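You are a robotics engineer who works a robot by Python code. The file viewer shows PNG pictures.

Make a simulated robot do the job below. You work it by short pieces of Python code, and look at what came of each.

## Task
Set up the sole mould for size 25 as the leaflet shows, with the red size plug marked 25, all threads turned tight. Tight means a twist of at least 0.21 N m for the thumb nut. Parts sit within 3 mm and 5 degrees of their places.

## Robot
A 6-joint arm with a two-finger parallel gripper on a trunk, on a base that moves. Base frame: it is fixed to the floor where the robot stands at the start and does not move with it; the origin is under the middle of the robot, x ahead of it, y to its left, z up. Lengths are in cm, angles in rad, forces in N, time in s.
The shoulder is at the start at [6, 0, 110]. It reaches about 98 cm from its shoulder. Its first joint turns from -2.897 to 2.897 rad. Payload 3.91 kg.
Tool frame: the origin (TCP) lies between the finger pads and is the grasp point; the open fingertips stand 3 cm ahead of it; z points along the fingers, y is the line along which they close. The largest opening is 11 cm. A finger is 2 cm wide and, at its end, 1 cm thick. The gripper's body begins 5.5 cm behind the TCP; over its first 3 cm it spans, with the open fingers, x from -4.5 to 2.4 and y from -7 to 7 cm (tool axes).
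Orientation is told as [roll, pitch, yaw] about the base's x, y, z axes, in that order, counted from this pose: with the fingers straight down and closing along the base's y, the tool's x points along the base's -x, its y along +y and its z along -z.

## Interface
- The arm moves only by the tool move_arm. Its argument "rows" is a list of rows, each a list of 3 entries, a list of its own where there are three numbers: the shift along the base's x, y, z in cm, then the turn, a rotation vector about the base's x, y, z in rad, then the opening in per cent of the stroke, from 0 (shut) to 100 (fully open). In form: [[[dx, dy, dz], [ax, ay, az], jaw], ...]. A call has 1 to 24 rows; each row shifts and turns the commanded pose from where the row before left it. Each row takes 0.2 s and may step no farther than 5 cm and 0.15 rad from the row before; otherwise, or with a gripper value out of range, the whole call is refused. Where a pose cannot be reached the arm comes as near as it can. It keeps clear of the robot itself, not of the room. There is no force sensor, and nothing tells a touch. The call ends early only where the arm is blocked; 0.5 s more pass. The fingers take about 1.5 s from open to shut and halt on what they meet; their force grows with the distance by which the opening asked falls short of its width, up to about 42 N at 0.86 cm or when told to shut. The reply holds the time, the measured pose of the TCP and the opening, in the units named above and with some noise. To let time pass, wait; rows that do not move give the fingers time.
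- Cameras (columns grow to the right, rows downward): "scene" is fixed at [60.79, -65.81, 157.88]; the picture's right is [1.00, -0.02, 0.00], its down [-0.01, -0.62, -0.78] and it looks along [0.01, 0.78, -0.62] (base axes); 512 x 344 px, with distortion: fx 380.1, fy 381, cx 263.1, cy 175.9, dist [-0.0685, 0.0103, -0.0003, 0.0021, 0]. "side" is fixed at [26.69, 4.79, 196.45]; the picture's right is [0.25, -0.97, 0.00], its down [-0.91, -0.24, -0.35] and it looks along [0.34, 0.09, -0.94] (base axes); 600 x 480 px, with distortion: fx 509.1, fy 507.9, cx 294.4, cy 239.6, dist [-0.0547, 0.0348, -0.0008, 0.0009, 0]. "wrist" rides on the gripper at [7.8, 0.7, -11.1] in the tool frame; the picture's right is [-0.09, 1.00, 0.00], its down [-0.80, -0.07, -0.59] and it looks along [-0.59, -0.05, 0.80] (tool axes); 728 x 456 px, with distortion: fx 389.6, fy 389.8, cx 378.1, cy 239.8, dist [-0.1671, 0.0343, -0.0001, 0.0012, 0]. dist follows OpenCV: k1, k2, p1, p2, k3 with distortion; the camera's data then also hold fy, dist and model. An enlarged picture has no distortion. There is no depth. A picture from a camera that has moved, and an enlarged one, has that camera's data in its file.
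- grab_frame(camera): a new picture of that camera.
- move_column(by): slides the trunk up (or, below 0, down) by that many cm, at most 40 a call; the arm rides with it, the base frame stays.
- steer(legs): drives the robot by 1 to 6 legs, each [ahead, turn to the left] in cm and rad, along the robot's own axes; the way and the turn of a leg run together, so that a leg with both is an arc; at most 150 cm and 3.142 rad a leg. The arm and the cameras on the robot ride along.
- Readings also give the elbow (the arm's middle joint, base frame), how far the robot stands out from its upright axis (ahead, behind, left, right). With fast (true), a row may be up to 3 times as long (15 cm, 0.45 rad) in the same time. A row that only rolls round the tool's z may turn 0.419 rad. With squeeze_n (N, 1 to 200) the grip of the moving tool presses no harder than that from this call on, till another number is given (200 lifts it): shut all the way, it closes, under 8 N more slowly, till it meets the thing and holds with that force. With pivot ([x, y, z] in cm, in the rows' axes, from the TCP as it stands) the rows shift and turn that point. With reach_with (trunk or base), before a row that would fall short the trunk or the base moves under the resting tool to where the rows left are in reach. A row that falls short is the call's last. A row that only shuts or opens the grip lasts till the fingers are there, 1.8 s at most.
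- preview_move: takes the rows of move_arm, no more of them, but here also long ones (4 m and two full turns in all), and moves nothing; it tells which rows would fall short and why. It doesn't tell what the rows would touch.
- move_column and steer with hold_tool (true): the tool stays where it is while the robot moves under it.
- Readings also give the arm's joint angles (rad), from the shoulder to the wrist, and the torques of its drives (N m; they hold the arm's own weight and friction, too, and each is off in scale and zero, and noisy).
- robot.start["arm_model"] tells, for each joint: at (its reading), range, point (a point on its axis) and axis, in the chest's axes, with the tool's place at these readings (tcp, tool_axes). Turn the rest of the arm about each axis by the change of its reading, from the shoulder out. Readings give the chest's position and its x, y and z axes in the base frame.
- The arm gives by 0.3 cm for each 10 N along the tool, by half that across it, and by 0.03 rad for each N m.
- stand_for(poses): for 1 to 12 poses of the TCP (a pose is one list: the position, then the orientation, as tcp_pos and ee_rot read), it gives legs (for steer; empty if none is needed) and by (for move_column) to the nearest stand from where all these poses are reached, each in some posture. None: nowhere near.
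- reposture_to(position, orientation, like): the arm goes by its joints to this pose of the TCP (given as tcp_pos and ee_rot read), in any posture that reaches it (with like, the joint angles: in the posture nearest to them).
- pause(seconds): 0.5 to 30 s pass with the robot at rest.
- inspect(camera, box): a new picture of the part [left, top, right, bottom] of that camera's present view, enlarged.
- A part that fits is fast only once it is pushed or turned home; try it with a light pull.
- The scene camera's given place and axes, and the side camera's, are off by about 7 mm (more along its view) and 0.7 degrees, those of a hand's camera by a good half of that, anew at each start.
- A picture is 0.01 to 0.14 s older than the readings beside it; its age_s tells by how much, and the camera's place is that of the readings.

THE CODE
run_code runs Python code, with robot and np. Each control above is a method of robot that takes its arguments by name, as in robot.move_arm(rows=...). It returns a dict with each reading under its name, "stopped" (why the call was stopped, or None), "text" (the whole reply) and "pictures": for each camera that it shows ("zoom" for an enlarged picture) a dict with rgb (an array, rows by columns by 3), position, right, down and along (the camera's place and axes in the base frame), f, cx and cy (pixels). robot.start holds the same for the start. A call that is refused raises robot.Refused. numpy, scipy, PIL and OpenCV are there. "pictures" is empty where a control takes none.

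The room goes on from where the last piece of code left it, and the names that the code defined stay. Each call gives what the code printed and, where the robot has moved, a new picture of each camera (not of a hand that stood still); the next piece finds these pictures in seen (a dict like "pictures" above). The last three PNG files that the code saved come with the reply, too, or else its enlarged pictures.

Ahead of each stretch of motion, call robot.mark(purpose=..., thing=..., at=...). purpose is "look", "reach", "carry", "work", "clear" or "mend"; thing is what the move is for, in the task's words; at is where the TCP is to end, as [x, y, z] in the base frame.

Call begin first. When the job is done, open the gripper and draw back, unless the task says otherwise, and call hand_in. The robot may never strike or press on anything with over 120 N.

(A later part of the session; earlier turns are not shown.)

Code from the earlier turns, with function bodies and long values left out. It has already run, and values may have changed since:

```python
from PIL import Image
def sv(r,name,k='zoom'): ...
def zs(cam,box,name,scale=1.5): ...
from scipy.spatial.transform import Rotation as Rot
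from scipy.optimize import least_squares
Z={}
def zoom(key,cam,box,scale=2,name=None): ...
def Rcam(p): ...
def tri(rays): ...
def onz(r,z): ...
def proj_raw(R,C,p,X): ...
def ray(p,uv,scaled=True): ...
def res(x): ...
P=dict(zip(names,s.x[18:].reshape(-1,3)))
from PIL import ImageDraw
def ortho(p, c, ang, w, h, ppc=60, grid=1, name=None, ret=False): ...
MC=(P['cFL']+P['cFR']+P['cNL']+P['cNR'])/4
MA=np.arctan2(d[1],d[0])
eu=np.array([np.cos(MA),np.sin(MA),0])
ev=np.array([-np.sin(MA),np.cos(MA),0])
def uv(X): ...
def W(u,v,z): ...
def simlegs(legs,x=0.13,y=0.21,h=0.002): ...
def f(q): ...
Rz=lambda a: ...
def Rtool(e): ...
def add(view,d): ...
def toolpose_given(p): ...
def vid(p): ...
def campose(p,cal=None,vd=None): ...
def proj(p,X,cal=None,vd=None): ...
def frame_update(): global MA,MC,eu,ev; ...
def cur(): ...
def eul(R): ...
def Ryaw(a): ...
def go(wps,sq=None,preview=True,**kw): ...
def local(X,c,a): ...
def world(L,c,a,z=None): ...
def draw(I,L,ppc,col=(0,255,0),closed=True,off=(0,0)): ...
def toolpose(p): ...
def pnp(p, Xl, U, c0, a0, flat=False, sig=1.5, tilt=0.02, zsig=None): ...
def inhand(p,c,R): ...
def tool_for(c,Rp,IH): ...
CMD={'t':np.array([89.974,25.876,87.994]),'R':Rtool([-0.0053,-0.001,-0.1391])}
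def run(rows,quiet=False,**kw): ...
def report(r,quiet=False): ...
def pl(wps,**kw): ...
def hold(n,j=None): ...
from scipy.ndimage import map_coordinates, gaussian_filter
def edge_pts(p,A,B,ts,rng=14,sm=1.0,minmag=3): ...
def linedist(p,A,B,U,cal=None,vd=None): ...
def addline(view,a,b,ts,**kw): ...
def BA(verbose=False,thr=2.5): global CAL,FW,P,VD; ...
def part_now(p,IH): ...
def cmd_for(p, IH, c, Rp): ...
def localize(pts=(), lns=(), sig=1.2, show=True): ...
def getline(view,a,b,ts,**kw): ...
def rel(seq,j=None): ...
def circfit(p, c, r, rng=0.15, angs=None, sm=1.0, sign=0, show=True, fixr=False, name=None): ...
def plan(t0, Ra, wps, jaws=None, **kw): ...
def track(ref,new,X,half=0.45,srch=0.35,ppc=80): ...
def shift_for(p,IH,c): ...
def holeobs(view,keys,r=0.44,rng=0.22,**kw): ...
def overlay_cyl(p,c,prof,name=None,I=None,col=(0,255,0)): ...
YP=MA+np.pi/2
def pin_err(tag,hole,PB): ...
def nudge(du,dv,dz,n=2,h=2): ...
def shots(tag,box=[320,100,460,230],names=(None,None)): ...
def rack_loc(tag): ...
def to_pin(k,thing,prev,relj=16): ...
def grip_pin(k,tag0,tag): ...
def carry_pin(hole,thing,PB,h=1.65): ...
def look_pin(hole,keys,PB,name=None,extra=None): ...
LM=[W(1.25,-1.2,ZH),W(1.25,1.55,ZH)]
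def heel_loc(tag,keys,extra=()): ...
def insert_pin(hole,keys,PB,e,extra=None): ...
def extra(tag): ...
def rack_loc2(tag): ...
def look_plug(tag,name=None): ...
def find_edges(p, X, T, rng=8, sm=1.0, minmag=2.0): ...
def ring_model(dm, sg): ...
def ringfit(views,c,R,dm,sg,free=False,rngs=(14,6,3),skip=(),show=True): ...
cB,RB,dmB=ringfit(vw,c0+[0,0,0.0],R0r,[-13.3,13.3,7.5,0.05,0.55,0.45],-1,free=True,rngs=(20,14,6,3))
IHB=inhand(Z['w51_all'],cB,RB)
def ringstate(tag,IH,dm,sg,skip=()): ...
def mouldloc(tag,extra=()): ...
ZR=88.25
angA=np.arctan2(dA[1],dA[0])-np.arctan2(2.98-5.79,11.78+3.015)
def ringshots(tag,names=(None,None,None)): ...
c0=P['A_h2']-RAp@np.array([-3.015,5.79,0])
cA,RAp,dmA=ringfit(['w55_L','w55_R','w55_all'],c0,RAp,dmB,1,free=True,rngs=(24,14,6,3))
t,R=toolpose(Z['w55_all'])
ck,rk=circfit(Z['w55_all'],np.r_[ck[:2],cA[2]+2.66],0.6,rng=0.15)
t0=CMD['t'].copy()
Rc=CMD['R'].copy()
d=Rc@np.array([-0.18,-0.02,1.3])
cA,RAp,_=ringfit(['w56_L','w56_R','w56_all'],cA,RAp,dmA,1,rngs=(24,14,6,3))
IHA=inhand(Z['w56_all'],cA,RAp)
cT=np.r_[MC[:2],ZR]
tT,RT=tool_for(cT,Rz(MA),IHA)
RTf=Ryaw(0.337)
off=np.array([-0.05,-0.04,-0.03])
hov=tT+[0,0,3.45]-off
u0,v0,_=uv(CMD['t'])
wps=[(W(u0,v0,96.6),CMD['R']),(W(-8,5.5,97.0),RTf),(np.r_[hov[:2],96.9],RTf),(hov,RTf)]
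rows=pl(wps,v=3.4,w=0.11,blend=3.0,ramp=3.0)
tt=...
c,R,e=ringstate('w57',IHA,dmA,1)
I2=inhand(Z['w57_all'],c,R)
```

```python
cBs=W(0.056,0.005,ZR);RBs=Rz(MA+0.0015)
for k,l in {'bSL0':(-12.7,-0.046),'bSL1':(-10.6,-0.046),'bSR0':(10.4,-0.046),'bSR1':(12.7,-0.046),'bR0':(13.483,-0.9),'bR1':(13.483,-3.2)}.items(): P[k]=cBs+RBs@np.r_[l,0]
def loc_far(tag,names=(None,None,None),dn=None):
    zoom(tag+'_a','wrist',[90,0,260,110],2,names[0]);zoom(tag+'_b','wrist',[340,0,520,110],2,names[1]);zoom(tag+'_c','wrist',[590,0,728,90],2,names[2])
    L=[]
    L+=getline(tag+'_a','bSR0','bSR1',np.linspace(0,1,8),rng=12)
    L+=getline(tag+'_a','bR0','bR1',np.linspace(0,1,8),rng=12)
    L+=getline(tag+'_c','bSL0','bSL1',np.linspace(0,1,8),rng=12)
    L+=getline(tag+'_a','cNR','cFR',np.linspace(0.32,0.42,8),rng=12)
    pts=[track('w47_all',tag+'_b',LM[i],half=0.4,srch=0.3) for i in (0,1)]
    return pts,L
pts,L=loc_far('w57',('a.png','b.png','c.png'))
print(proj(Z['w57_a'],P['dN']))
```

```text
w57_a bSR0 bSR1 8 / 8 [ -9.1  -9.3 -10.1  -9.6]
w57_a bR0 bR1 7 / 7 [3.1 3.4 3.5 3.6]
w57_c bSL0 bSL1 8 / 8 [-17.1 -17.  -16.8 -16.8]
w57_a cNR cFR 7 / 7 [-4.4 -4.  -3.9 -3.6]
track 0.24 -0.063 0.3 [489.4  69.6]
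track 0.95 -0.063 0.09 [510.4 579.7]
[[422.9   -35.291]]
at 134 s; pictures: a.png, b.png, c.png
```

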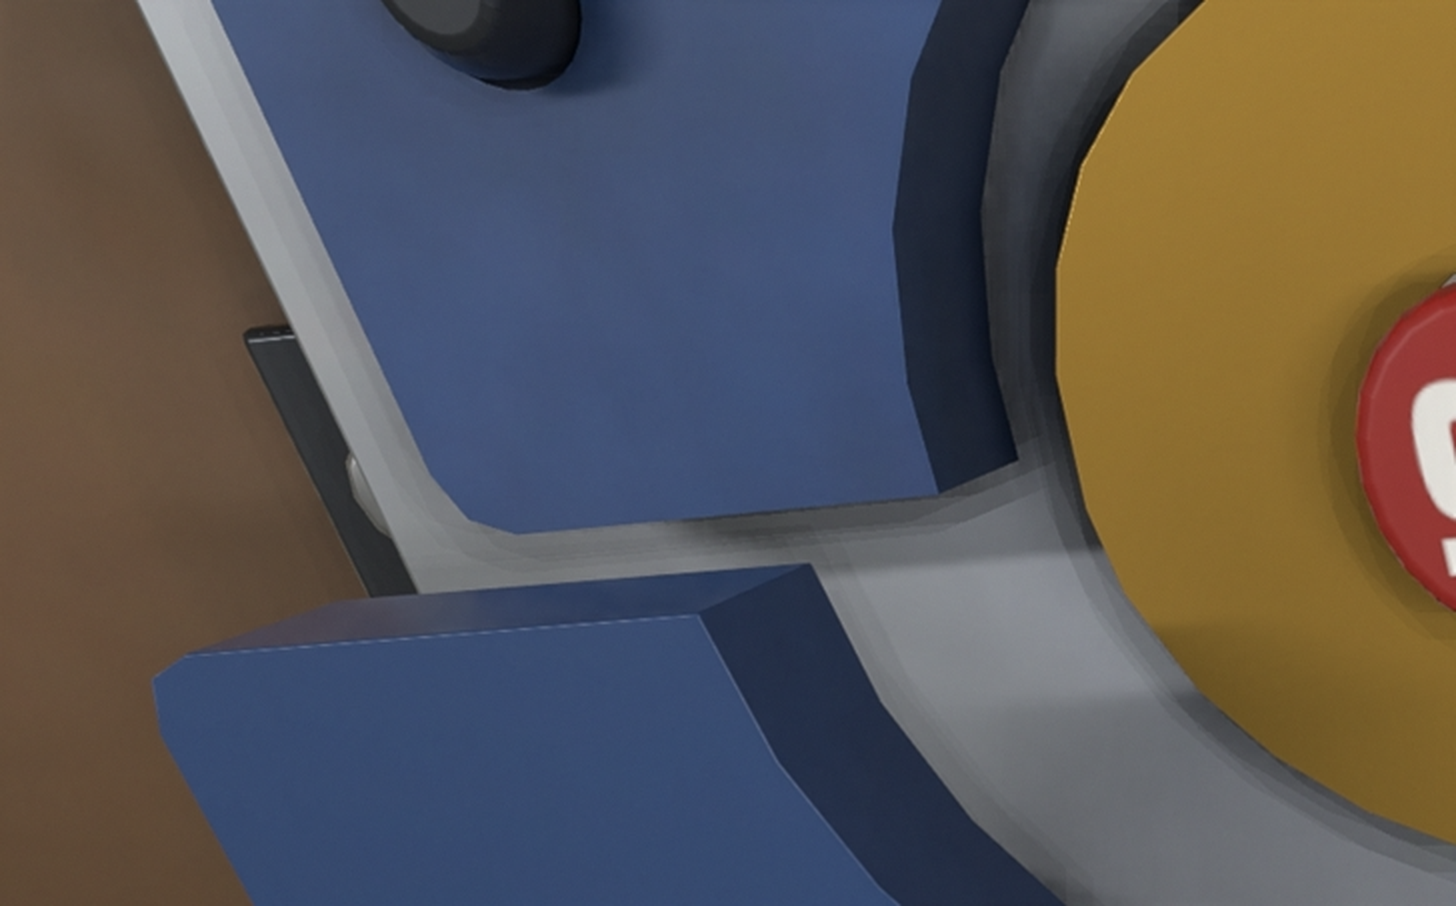

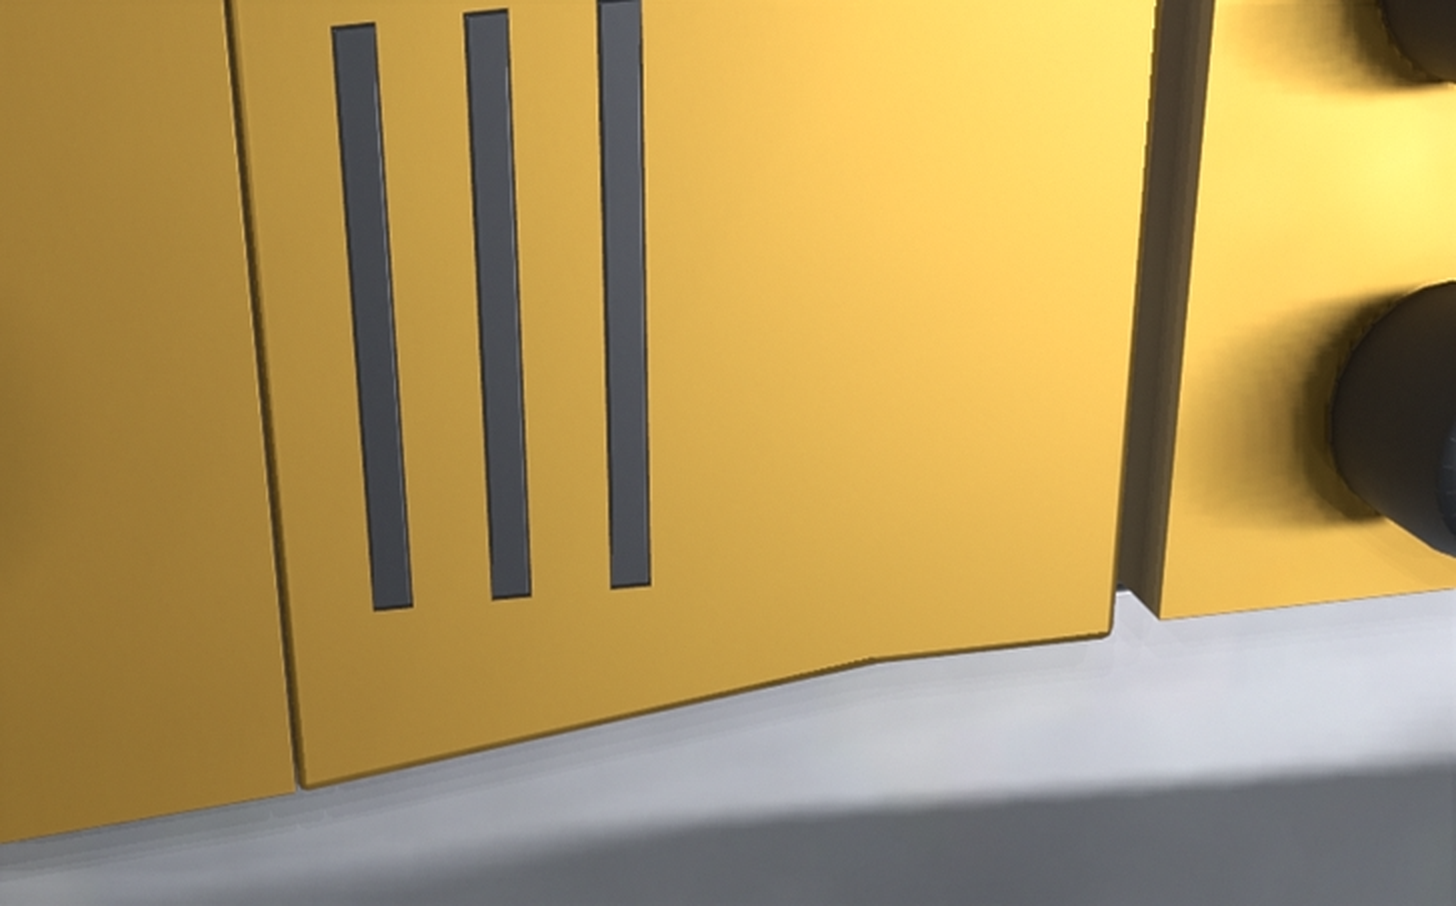

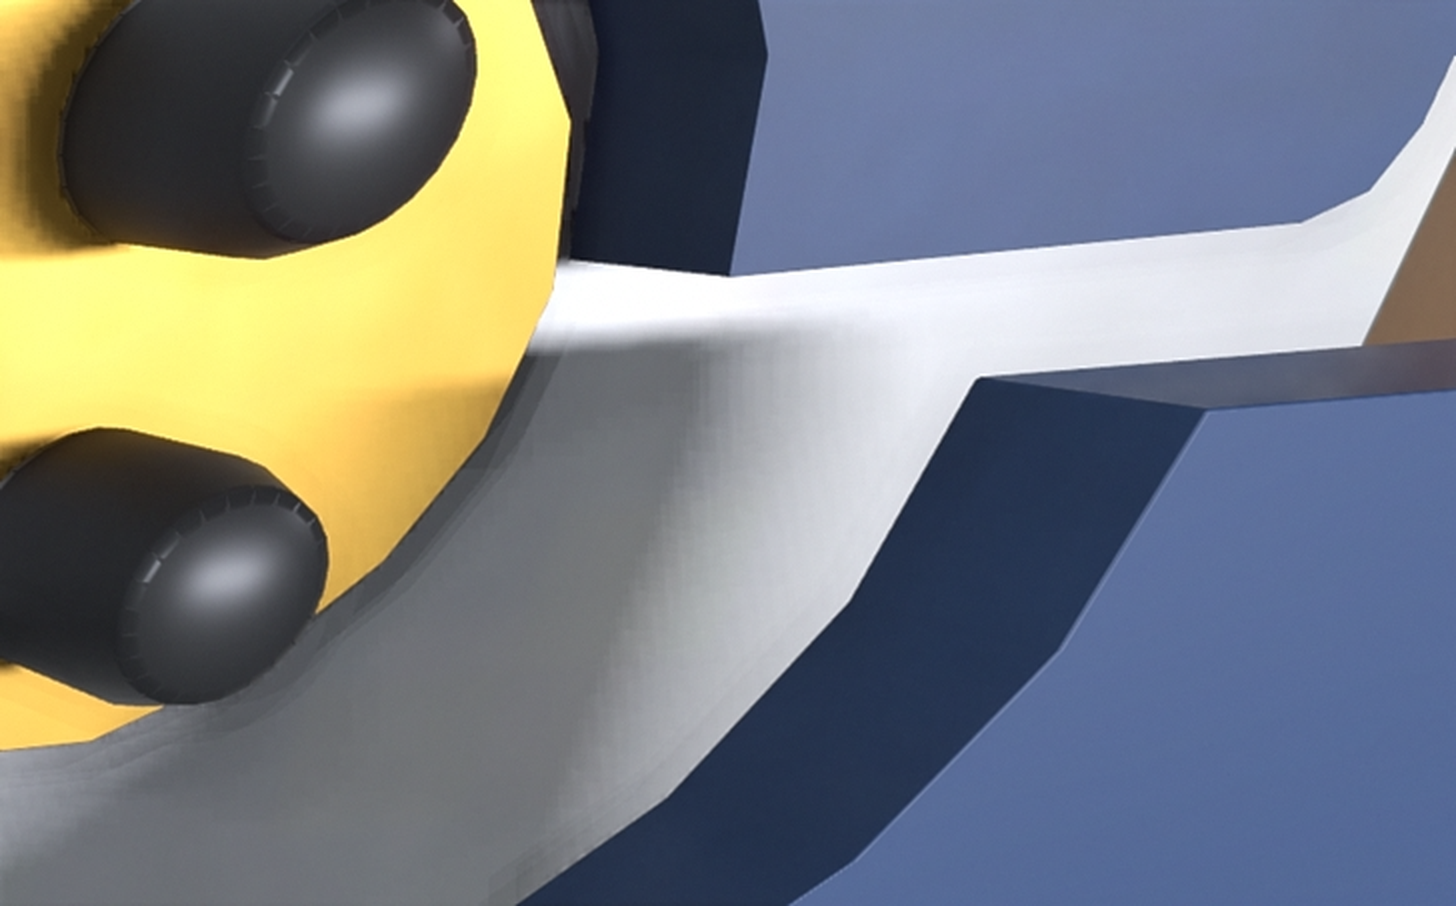

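```python
L2=L+getline('w57_c','cNL','cFL',np.linspace(0.42,0.52,8),rng=14)
pts2=[pts[1],track('w47_all','w57_all',LM[0],half=0.3,srch=0.25)]
localize(pts2,L2,sig=2.0)
c,R,e=ringstate('w57',IHA,dmA,1)
localize(pts2,[l for l in L2 if l[1][0]=='c'],sig=2.0)
c,R,e=ringstate('w57',IHA,dmA,1)
```

```text
track 0.98 -0.059 0.07 [781.6  55. ]
view delta [-0.032 -0.06  -0.059] [-0.001, 0.0004, 0.0008] res [-0.8 -2.6  0.1 -0.5  1.2  0.8 -0.2  0.2 -0.3 -0.3 -0.4 -0.5  0.2  0.2  0.2 -0.  -0.5 -0.3 -0.4 -0.1]
ring c [-0.058  0.082 91.635] rot(uv axes) [-0.0062, -0.009, -0.0115] dm [-13.522  13.479   7.583   0.055   0.556   0.453]
  res {np.str_('h1'): (38, 0.22), np.str_('h2'): (40, 0.23), np.str_('l'): (8, 0.13), np.str_('o'): (44, 0.17), np.str_('r'): (19, 0.03), np.str_('sl'): (5, 0.18), np.str_('sr'): (12, 0.19)}
stud hole bottom - top of it [0.015 0.108 0.956]
dowel hole bottom - top of it [-0.009 -0.077  1.581]
tool true-cmd [ 0.013 -0.001 -0.108] [-0.0073, -0.0007, -0.0004]
view delta [-0.042 -0.069 -0.045] [-0.0006, 0.0006, -0.0001] res [-0.6 -0.6  0.1  0.6 -0.2  0.1  0.1  0.3]
ring c [-0.057  0.069 91.65 ] rot(uv axes) [-0.0063, -0.0086, -0.0124] dm [-13.522  13.479   7.583   0.055   0.556   0.453]
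  res {np.str_('h1'): (38, 0.22), np.str_('h2'): (40, 0.23), np.str_('l'): (8, 0.13), np.str_('o'): (44, 0.17), np.str_('r'): (19, 0.03), np.str_('sl'): (5, 0.18), np.str_('sr'): (12, 0.19)}
stud hole bottom - top of it [0.022 0.098 0.971]
dowel hole bottom - top of it [-0.006 -0.101  1.59 ]
tool true-cmd [ 0.001 -0.013 -0.095] [-0.0069, -0.0005, -0.0013]
at 134 s; pictures: none, as the robot has not moved
```

```python
t0=CMD['t'].copy();Rc=CMD['R'].copy(); R1=Rz(0.0115)@Rc
d=-0.005*eu-0.03*ev
seq=[(t0+d+[0,0,-z],R1) for z in (0.25,0.55,0.8,1.05,1.3,1.55,1.8,1.95)]
run(rel(seq)+hold(1))
ringshots('w58',('a.png',None,None))
zoom('sc58','scene',[225,170,335,280],2,'b.png')
c,R,e=ringstate('w58',IHA,dmA,1)
I2=inhand(Z['w58_all'],c,R); print('in-hand change',(I2[0]-IHA[0]).round(3),Rot.from_matrix(I2[1]@IHA[1].T).as_rotvec().round(4).tolist())
```

```text
t 135.5 tcp [69.01, 2.88, 93.15] [-0.005, 0.002, 0.351] | cam [68.772  2.852 93.088] [-0.0041, 0.0045, 0.3483] open 1.46 stopped None
   meas-cmd [-0.038  0.004 -0.093] [-0.0054, 0.0028, -0.0002] q [0.679, 0.63, 0.0, 1.834, -0.007, 0.675, -0.653] tau [1.14, -19.23, 0.15, -7.31, -0.42, -0.12, -0.15]
ring c [-0.021 -0.035 89.711] rot(uv axes) [-0.0067, -0.0065, 0.001] dm [-13.522  13.479   7.583   0.055   0.556   0.453]
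  res {np.str_('h1'): (40, 0.21), np.str_('h2'): (40, 0.13), np.str_('l'): (8, 0.03), np.str_('o'): (44, 0.2), np.str_('r'): (19, 0.02), np.str_('sl'): (5, 1.34), np.str_('sr'): (12, 0.26)}
stud hole bottom - top of it [-0.023 -0.046 -0.963]
dowel hole bottom - top of it [-0.012 -0.047 -0.375]
tool true-cmd [-0.038  0.004 -0.093] [-0.0054, 0.0028, -0.0002]
in-hand change [-0.024  0.034  0.026] [0.003, -0.004, 0.0072]
at 136 s; pictures: scene, wrist, side, a.png, b.png
```

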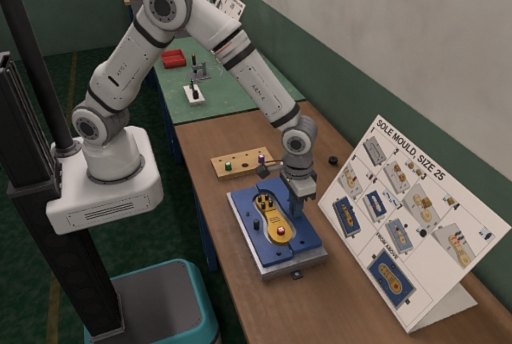

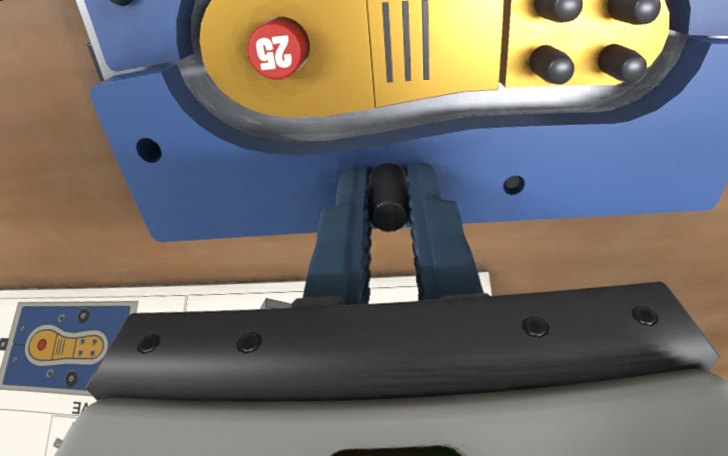

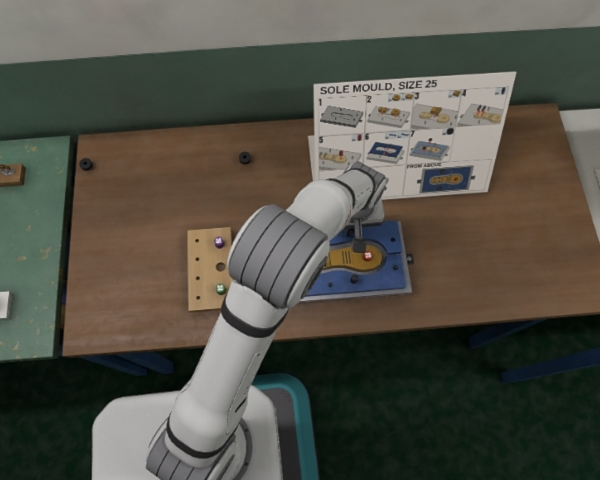

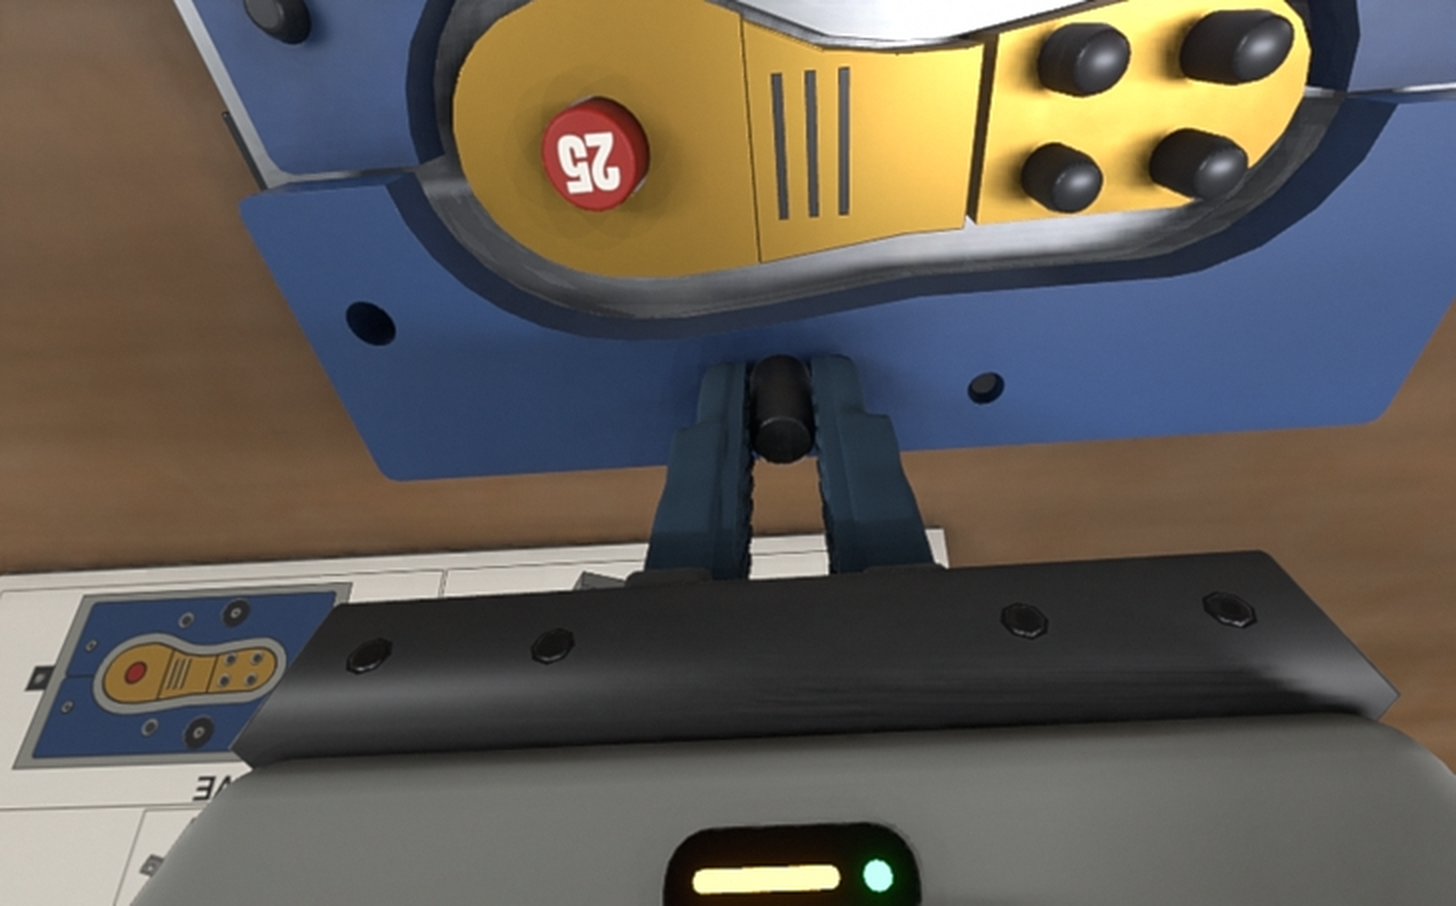

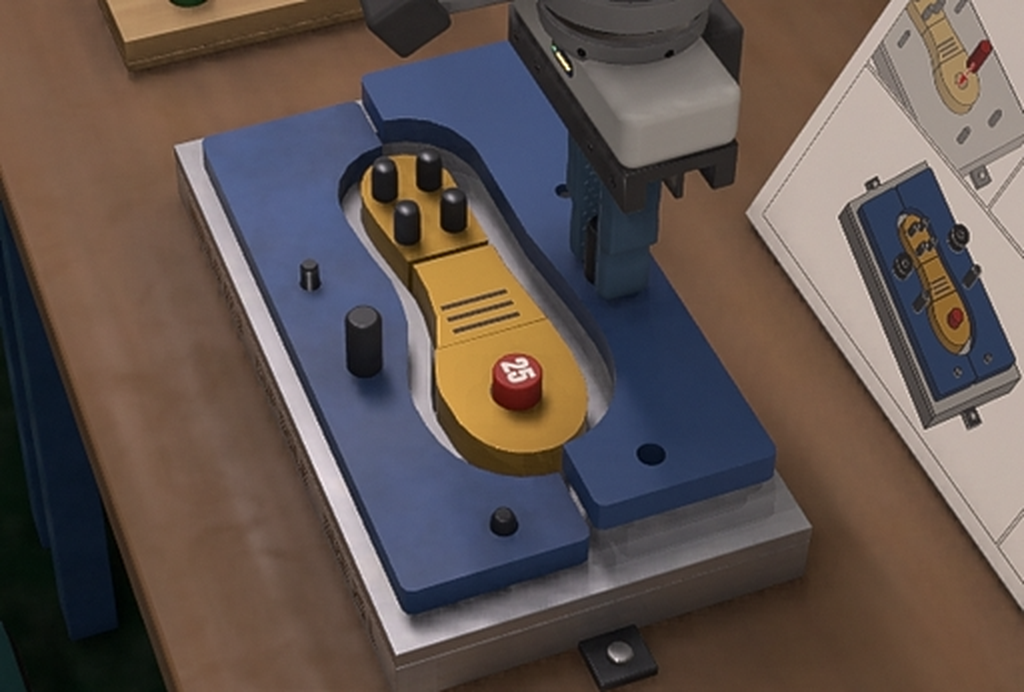

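```python
zoom('w58_a','wrist',[110,60,240,120],2,'a.png');zoom('w58_c','wrist',[640,15,728,75],2,'b.png')
L=[]
L+=getline('w58_a','bSR0','bSR1',np.linspace(0.3,1,8),rng=8)
L+=getline('w58_c','bSL0','bSL1',np.linspace(0.5,1,8),rng=8)
```

```text
w58_a bSR0 bSR1 3 / 3 [13.8 14.7 14.8]
w58_c bSL0 bSL1 8 / 8 [2.5 2.  3.5 3.9]
at 136 s; pictures: a.png, b.png
```

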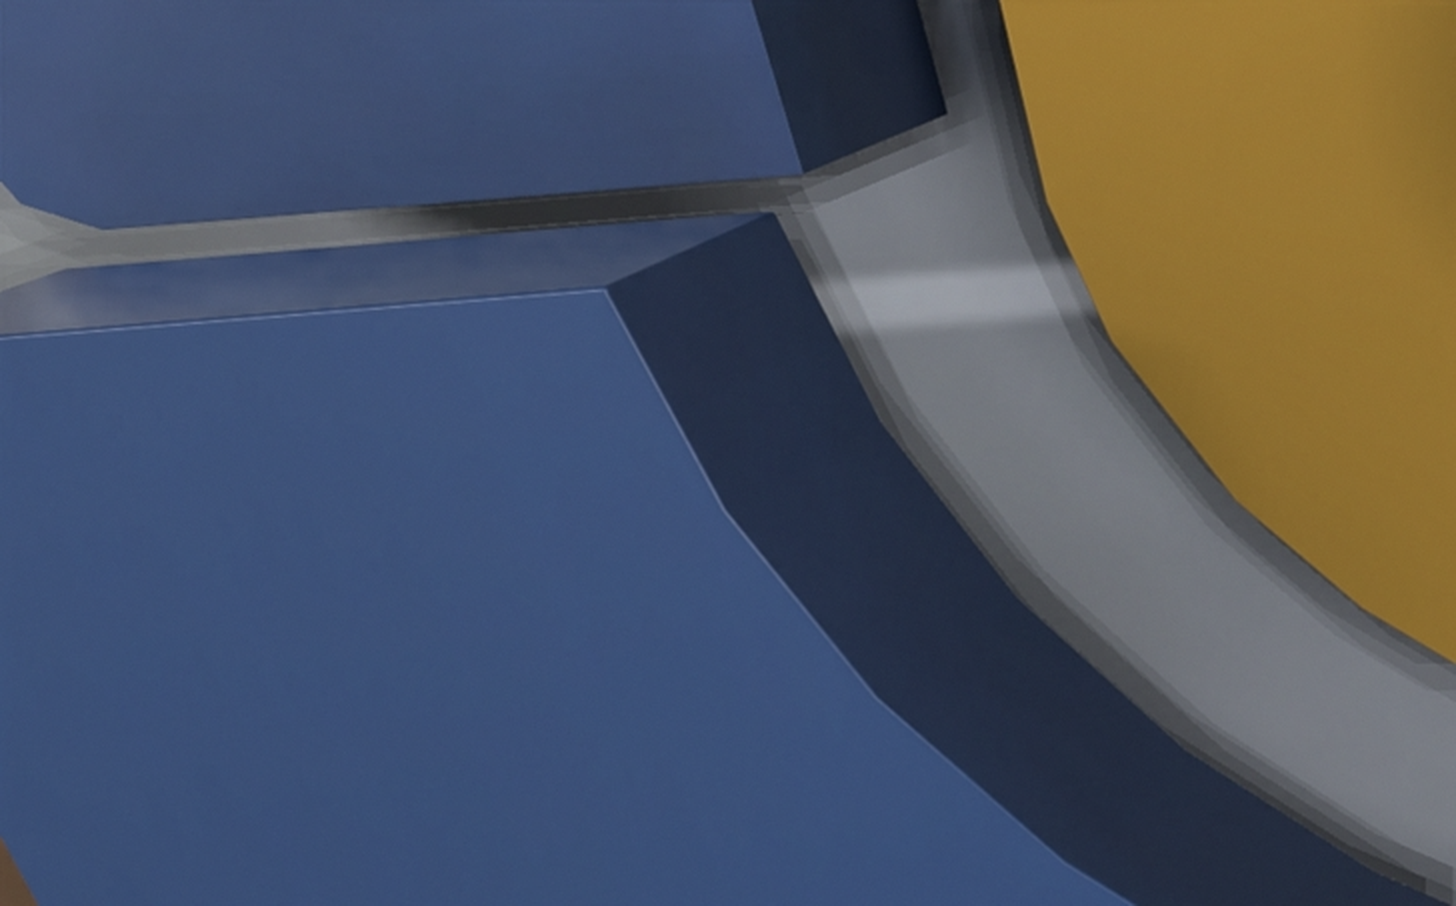

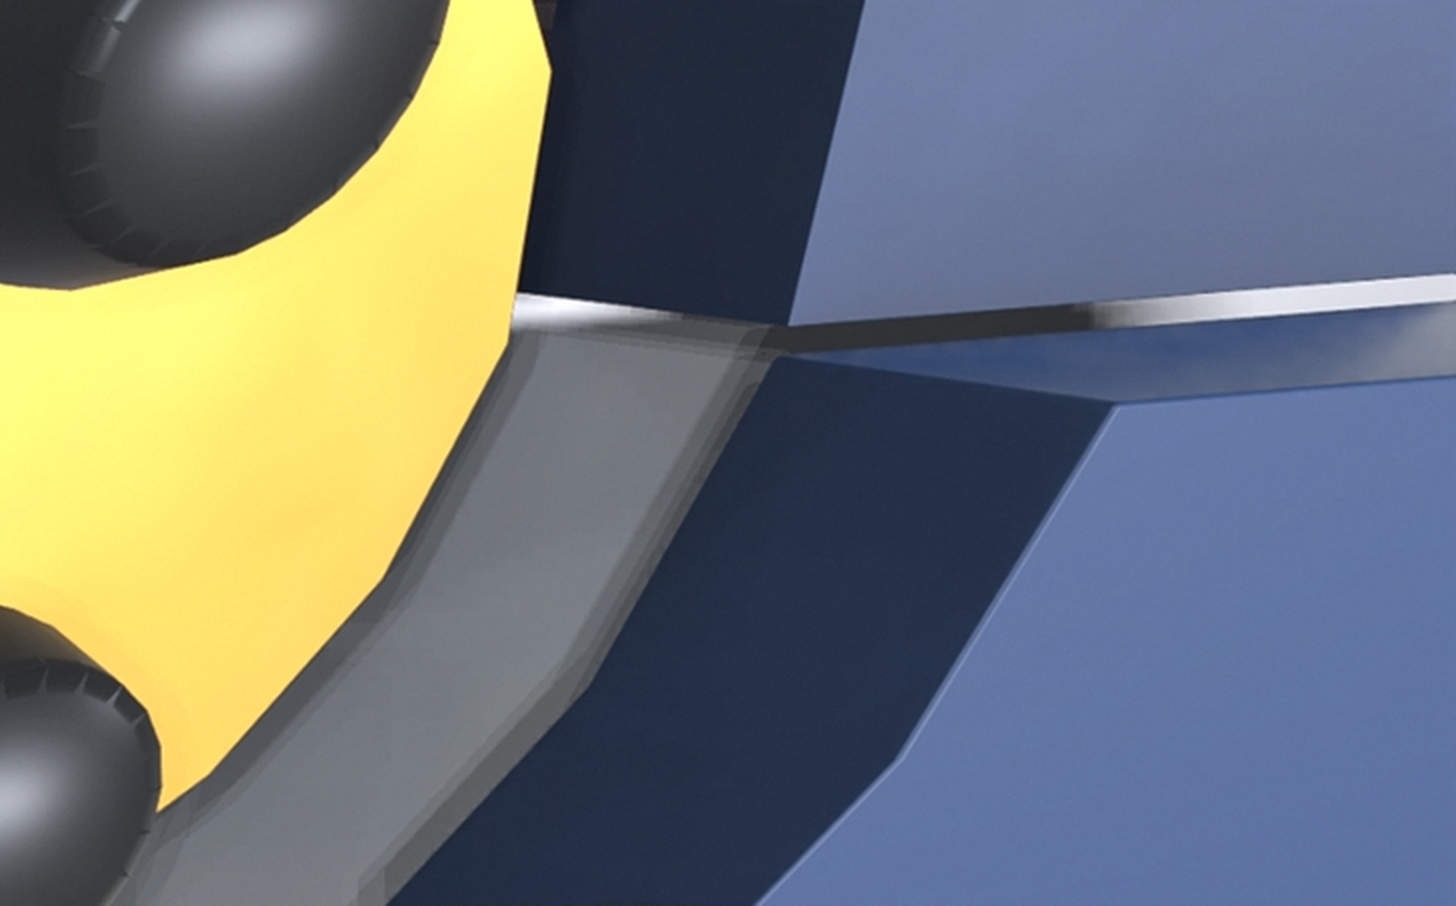

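```python
t0=CMD['t'].copy();Rc=CMD['R'].copy()
seq=[(t0+[0,0,-z],Rc) for z in (0.35,0.75,1.1,1.4,1.6,1.7)]
run(rel(seq)+hold(1))
ringshots('w59',('a.png',None,None))
zoom('sc59','scene',[225,170,335,280],2,'b.png')
zoom('sc59b','scene',[270,232,315,267],2,'c.png')
c,R,e=ringstate('w59',IHA,dmA,1,skip=('h1','h2'))
I2=inhand(Z['w59_all'],c,R); print('in-hand change',(I2[0]-IHA[0]).round(3),Rot.from_matrix(I2[1]@IHA[1].T).as_rotvec().round(4).tolist())
```

```text
t 137.0 tcp [68.79, 2.79, 91.56] [0.001, -0.001, 0.352] | cam [68.799  2.648 91.692] [0.0027, 0.0008, 0.351] open 1.46 stopped None
   meas-cmd [-0.011 -0.2    0.211] [0.0022, 0.0017, 0.0025] q [0.682, 0.658, 0.0, 1.836, 0.005, 0.649, -0.667] tau [0.81, -19.25, 0.23, -6.0, -0.16, -0.44, -0.15]
ring c [ 0.193 -0.066 88.288] rot(uv axes) [0.0007, 0.0017, 0.0048] dm [-13.522  13.479   7.583   0.055   0.556   0.453]
  res {np.str_('l'): (8, 0.02), np.str_('o'): (44, 0.17), np.str_('r'): (19, 0.02), np.str_('sl'): (5, 1.85), np.str_('sr'): (9, 0.27)}
stud hole bottom - top of it [ 0.158 -0.079 -2.319]
dowel hole bottom - top of it [ 0.18  -0.024 -1.873]
tool true-cmd [-0.011 -0.2    0.211] [0.0022, 0.0017, 0.0025]
in-hand change [-0.028  0.013  0.048] [0.0016, -0.0077, 0.0061]
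at 137 s; pictures: scene, wrist, side, a.png, b.png, c.png
```

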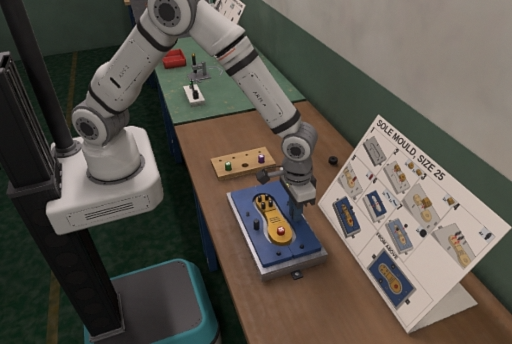

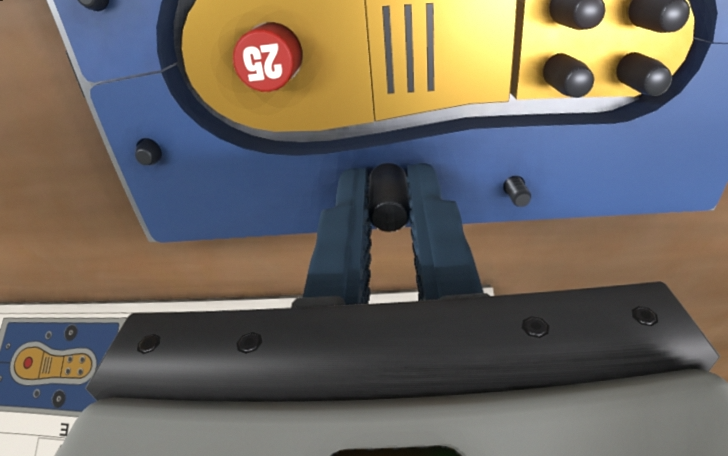

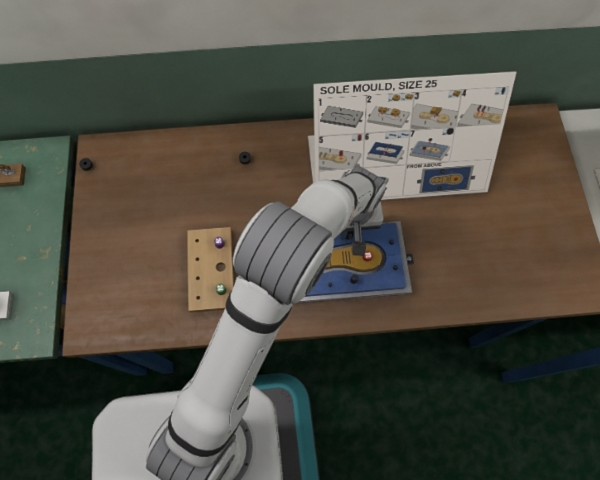

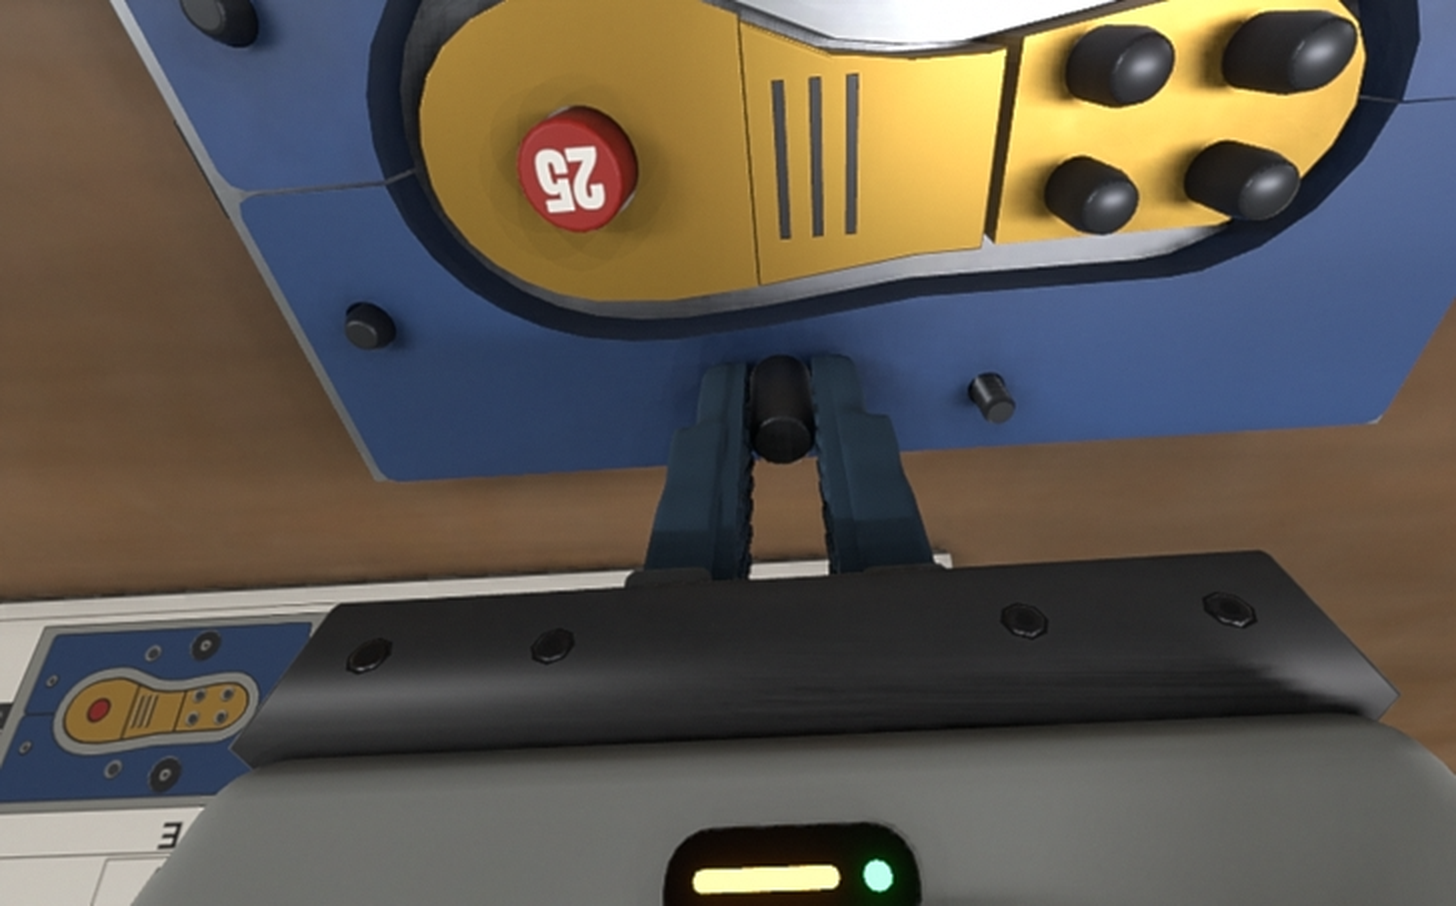

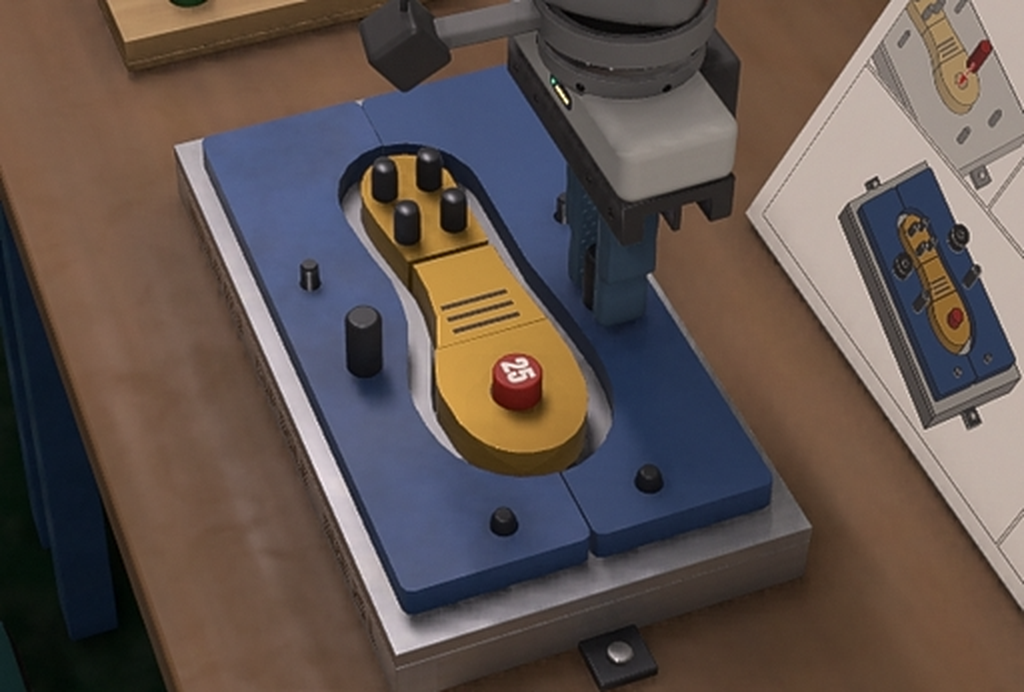

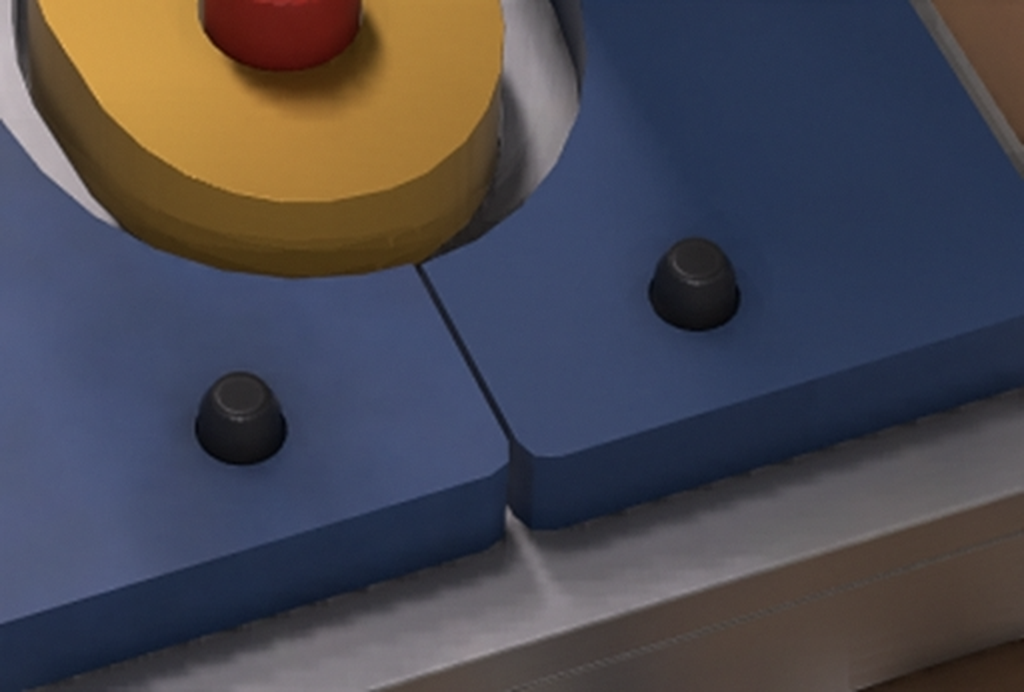

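```python
def ims(keys,name,h=600):
    I=[Image.fromarray(Z[k]['rgb']) for k in keys]; I=[i.resize((int(i.width*h/i.height),h),Image.LANCZOS) for i in I]
    o=Image.new('RGB',(sum(i.width for i in I),h)); x=0
    for i in I: o.paste(i,(x,0)); x+=i.width
    o.save(name)
zoom('lf7','side',[403,128,457,168],1.2,'a.png')
pz=robot.grab_frame(camera='scene')['pictures']['scene']
zoom('n1s','scene',[323,152,343,170],1);zoom('n2s','scene',[280,96,300,114],1)
zoom('n1d','side',[233,147,257,169],1);zoom('n2d','side',[75,153,99,175],1)
ims(['n1s','n2s','n1d','n2d'],'b.png',340)
zoom('lf8','scene',[345,188,385,242],2,'c.png')
```

```text
at 137 s; pictures: a.png, b.png, c.png
```

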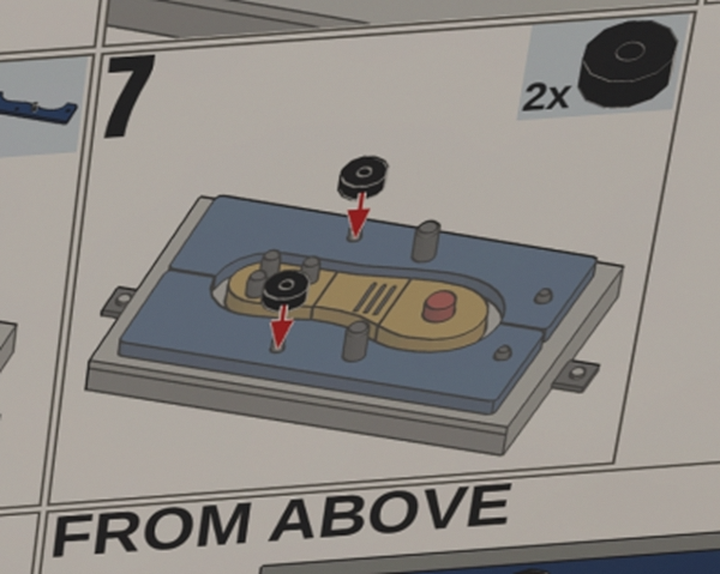

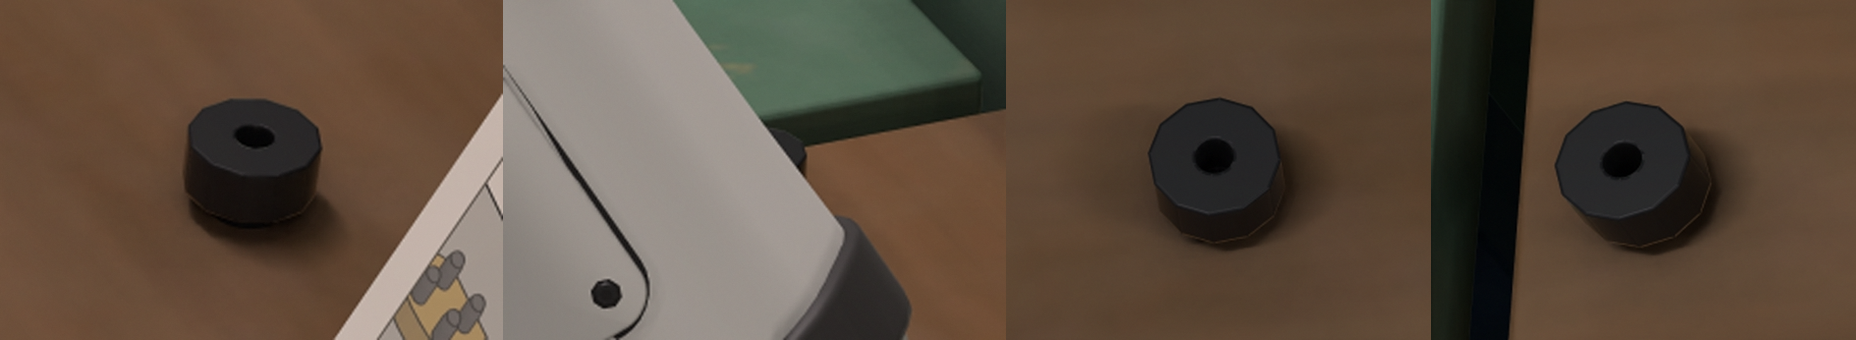

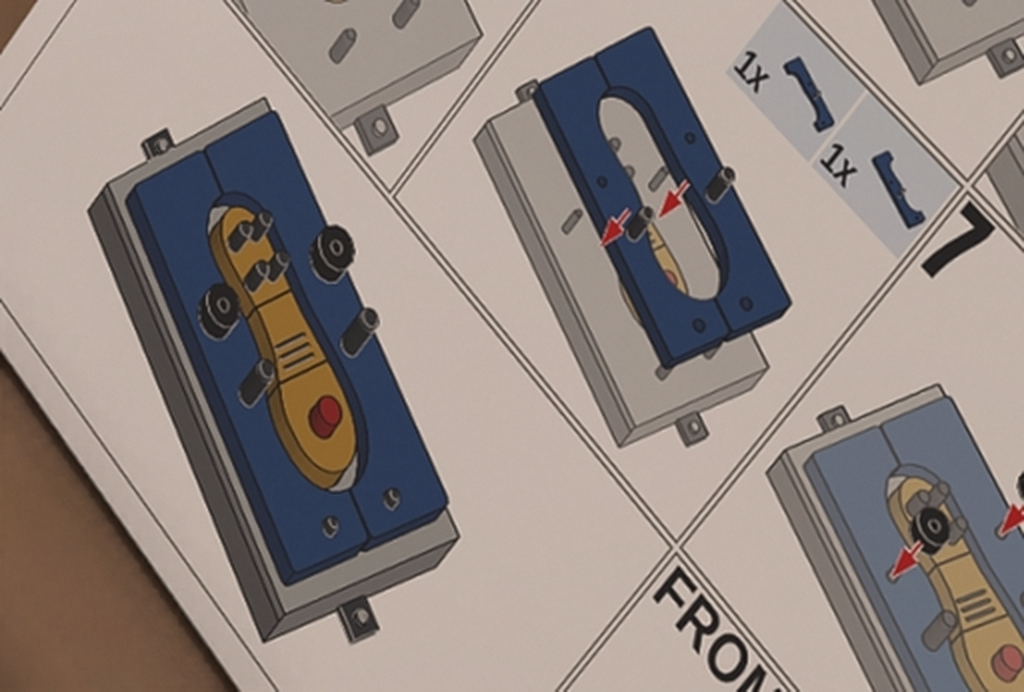

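```python
def nut_model(a,rh):
    X=[];T=[];G=[]; hl=a*np.tan(np.pi/12)
    for k in range(12):
        th=k*np.pi/6; n=np.array([np.cos(th),np.sin(th),0]); t=np.array([-n[1],n[0],0])
        for s in (-0.6,-0.2,0.2,0.6): X.append(a*n+s*hl*t);T.append(t);G.append(k)
    for th in np.linspace(0,2*np.pi,24,endpoint=False):
        X.append([rh*np.cos(th),rh*np.sin(th),0]);T.append([-np.sin(th),np.cos(th),0]);G.append(12)
    return np.array(X,float),np.array(T,float),np.array(G)
def nutfit(view,c,ph,a=1.44,rh=0.44,free='a',rngs=(10,6,4),name=None,skip=(),minmag=0.8):
    # c top centre, ph direction of a flat's normal (mod 30 deg); free: 'a' size, 'z' height
    p=Z[view];q=dict(p);q['scale']=1;c=np.array(c,float)
    for rng in rngs:
        X,T,G=nut_model(a,rh); U,n,ok=find_edges(p,c+X@Rz(ph).T,T@Rz(ph).T,rng=rng,minmag=minmag); ok&=~np.isin(G,skip)
        def un(x): return c+[x[0],x[1],x[3] if free=='z' else 0],ph+x[2],a+(x[3] if free=='a' else 0),rh+x[4]
        def f(x):
            cc,pp,aa,rr=un(x); Xw=cc+nut_model(aa,rr)[0]@Rz(pp).T
            return np.r_[((proj(q,Xw[ok])-U[ok])*n[ok]).sum(1),x*1e-3]
        s=least_squares(f,np.zeros(5),loss='cauchy',f_scale=0.7); c,ph,a,rh=un(s.x)
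    print('nut',c.round(3),'uv',uv(c)[:2].round(3),'flat',round(np.degrees(ph)%30,2),'a',round(a,3),'rh',round(rh,3),'n',ok.sum(),'med res',np.median(np.abs(s.fun[:-5])).round(2))
    if name:
        sc=p['scale']; I=Image.fromarray(p['rgb']); I=I.resize((int(I.width*sc),int(I.height*sc)),Image.LANCZOS); I=I.point(lambda v:int(255*(v/255)**0.6)); d=ImageDraw.Draw(I)
        th=ph+np.pi/12+np.arange(13)*np.pi/6; u=proj(p,c+np.stack([np.cos(th),np.sin(th),0*th],1)*a/np.cos(np.pi/12))
        for x,y in u: d.ellipse([x-2,y-2,x+2,y+2],outline=(0,255,0))
        overlay_cyl(p,c,[(rh,c[2])],I=I); I.save(name)
    return c,ph,a,rh
def nutphase(view,c,a=1.44):
    p=Z[view];q=dict(p);q['scale']=1;img=gaussian_filter(p['rgb'].astype(float).mean(2),1.0); gy,gx=np.gradient(img); gm=np.hypot(gx,gy); best=(0,)
    for ph in np.radians(np.arange(0,30,2.)):
        for aa in (a-0.04,a,a+0.04):
            X=nut_model(aa,0.44)[0][:48]@Rz(ph).T; u=proj(q,c+X); sc=np.sqrt(map_coordinates(gm,[u[:,1],u[:,0]],order=1)).mean()
            if sc>best[0]: best=(sc,ph,aa)
    return best[1]
NU={}
for v,k,nm in (('n1d','nut1','a.png'),('n2d','nut2','b.png'),('n1s','nut1','c.png')):
    ch,_=circfit(Z[v],P[k],0.44,rng=0.2,sm=2)
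    NU[v]=nutfit(v,ch,nutphase(v,ch),name=nm,minmag=0.3)
print(robot.start['arm_model'])
```

```text
circle [83.557 31.6   85.799] uv [-20.165  28.791] r 0.444 inl 64 / 72
nut [83.571 31.601 85.799] uv [-20.161  28.805] flat 26.58 a 1.442 rh 0.439 n 72 med res 0.33
circle [72.091 69.108 85.802] uv [-59.357  30.296] r 0.441 inl 65 / 72
nut [72.099 69.108 85.802] uv [-59.354  30.303] flat 4.31 a 1.443 rh 0.436 n 72 med res 0.26
circle [83.595 31.576 85.799] uv [-20.129  28.819] r 0.429 inl 53 / 72
nut [83.597 31.565 85.799] uv [-20.119  28.817] flat 26.54 a 1.443 rh 0.431 n 71 med res 0.33
{'at': [-0.07348, 0.01902, 0.0, 2.1005, -0.00017, 1.02206, 0.07348], 'range': [[-2.86234, 2.86234], [-1.46608, 2.05949], [0.0, 0.0], [0.03491, 2.56563], [-2.86234, 2.86234], [-2.00713, 2.00713], [-3.00197, 3.00197]], 'point': [[5.99, 0.0, -15.98], [5.99, 0.0, 0.02], [6.22, 0.01, 12.01], [10.52, 0.33, 39.94], [22.56, 1.22, 36.99], [43.97, 2.79, 23.86], [43.97, 2.79, 16.86]], 'axis': [[0.0001, 0.0, -1.0], [-0.0734, 0.9973, 0.0], [0.0, 0.0, 0.0], [-0.0734, 0.9973, 0.0], [0.8509, 0.0626, -0.5216], [-0.0735, 0.9973, -0.0001], [0.0001, -0.0001, -1.0]], 'slides': [False, False, False, False, False, False, False], 'tcp': [43.97, 2.79, 3.36], 'tool_axes': [[-1.0, 0.0, -0.0001], [0.0, 1.0, -0.0001], [0.0001, -0.0001, -1.0]]}
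at 137 s; pictures: a.png, b.png, c.png
```

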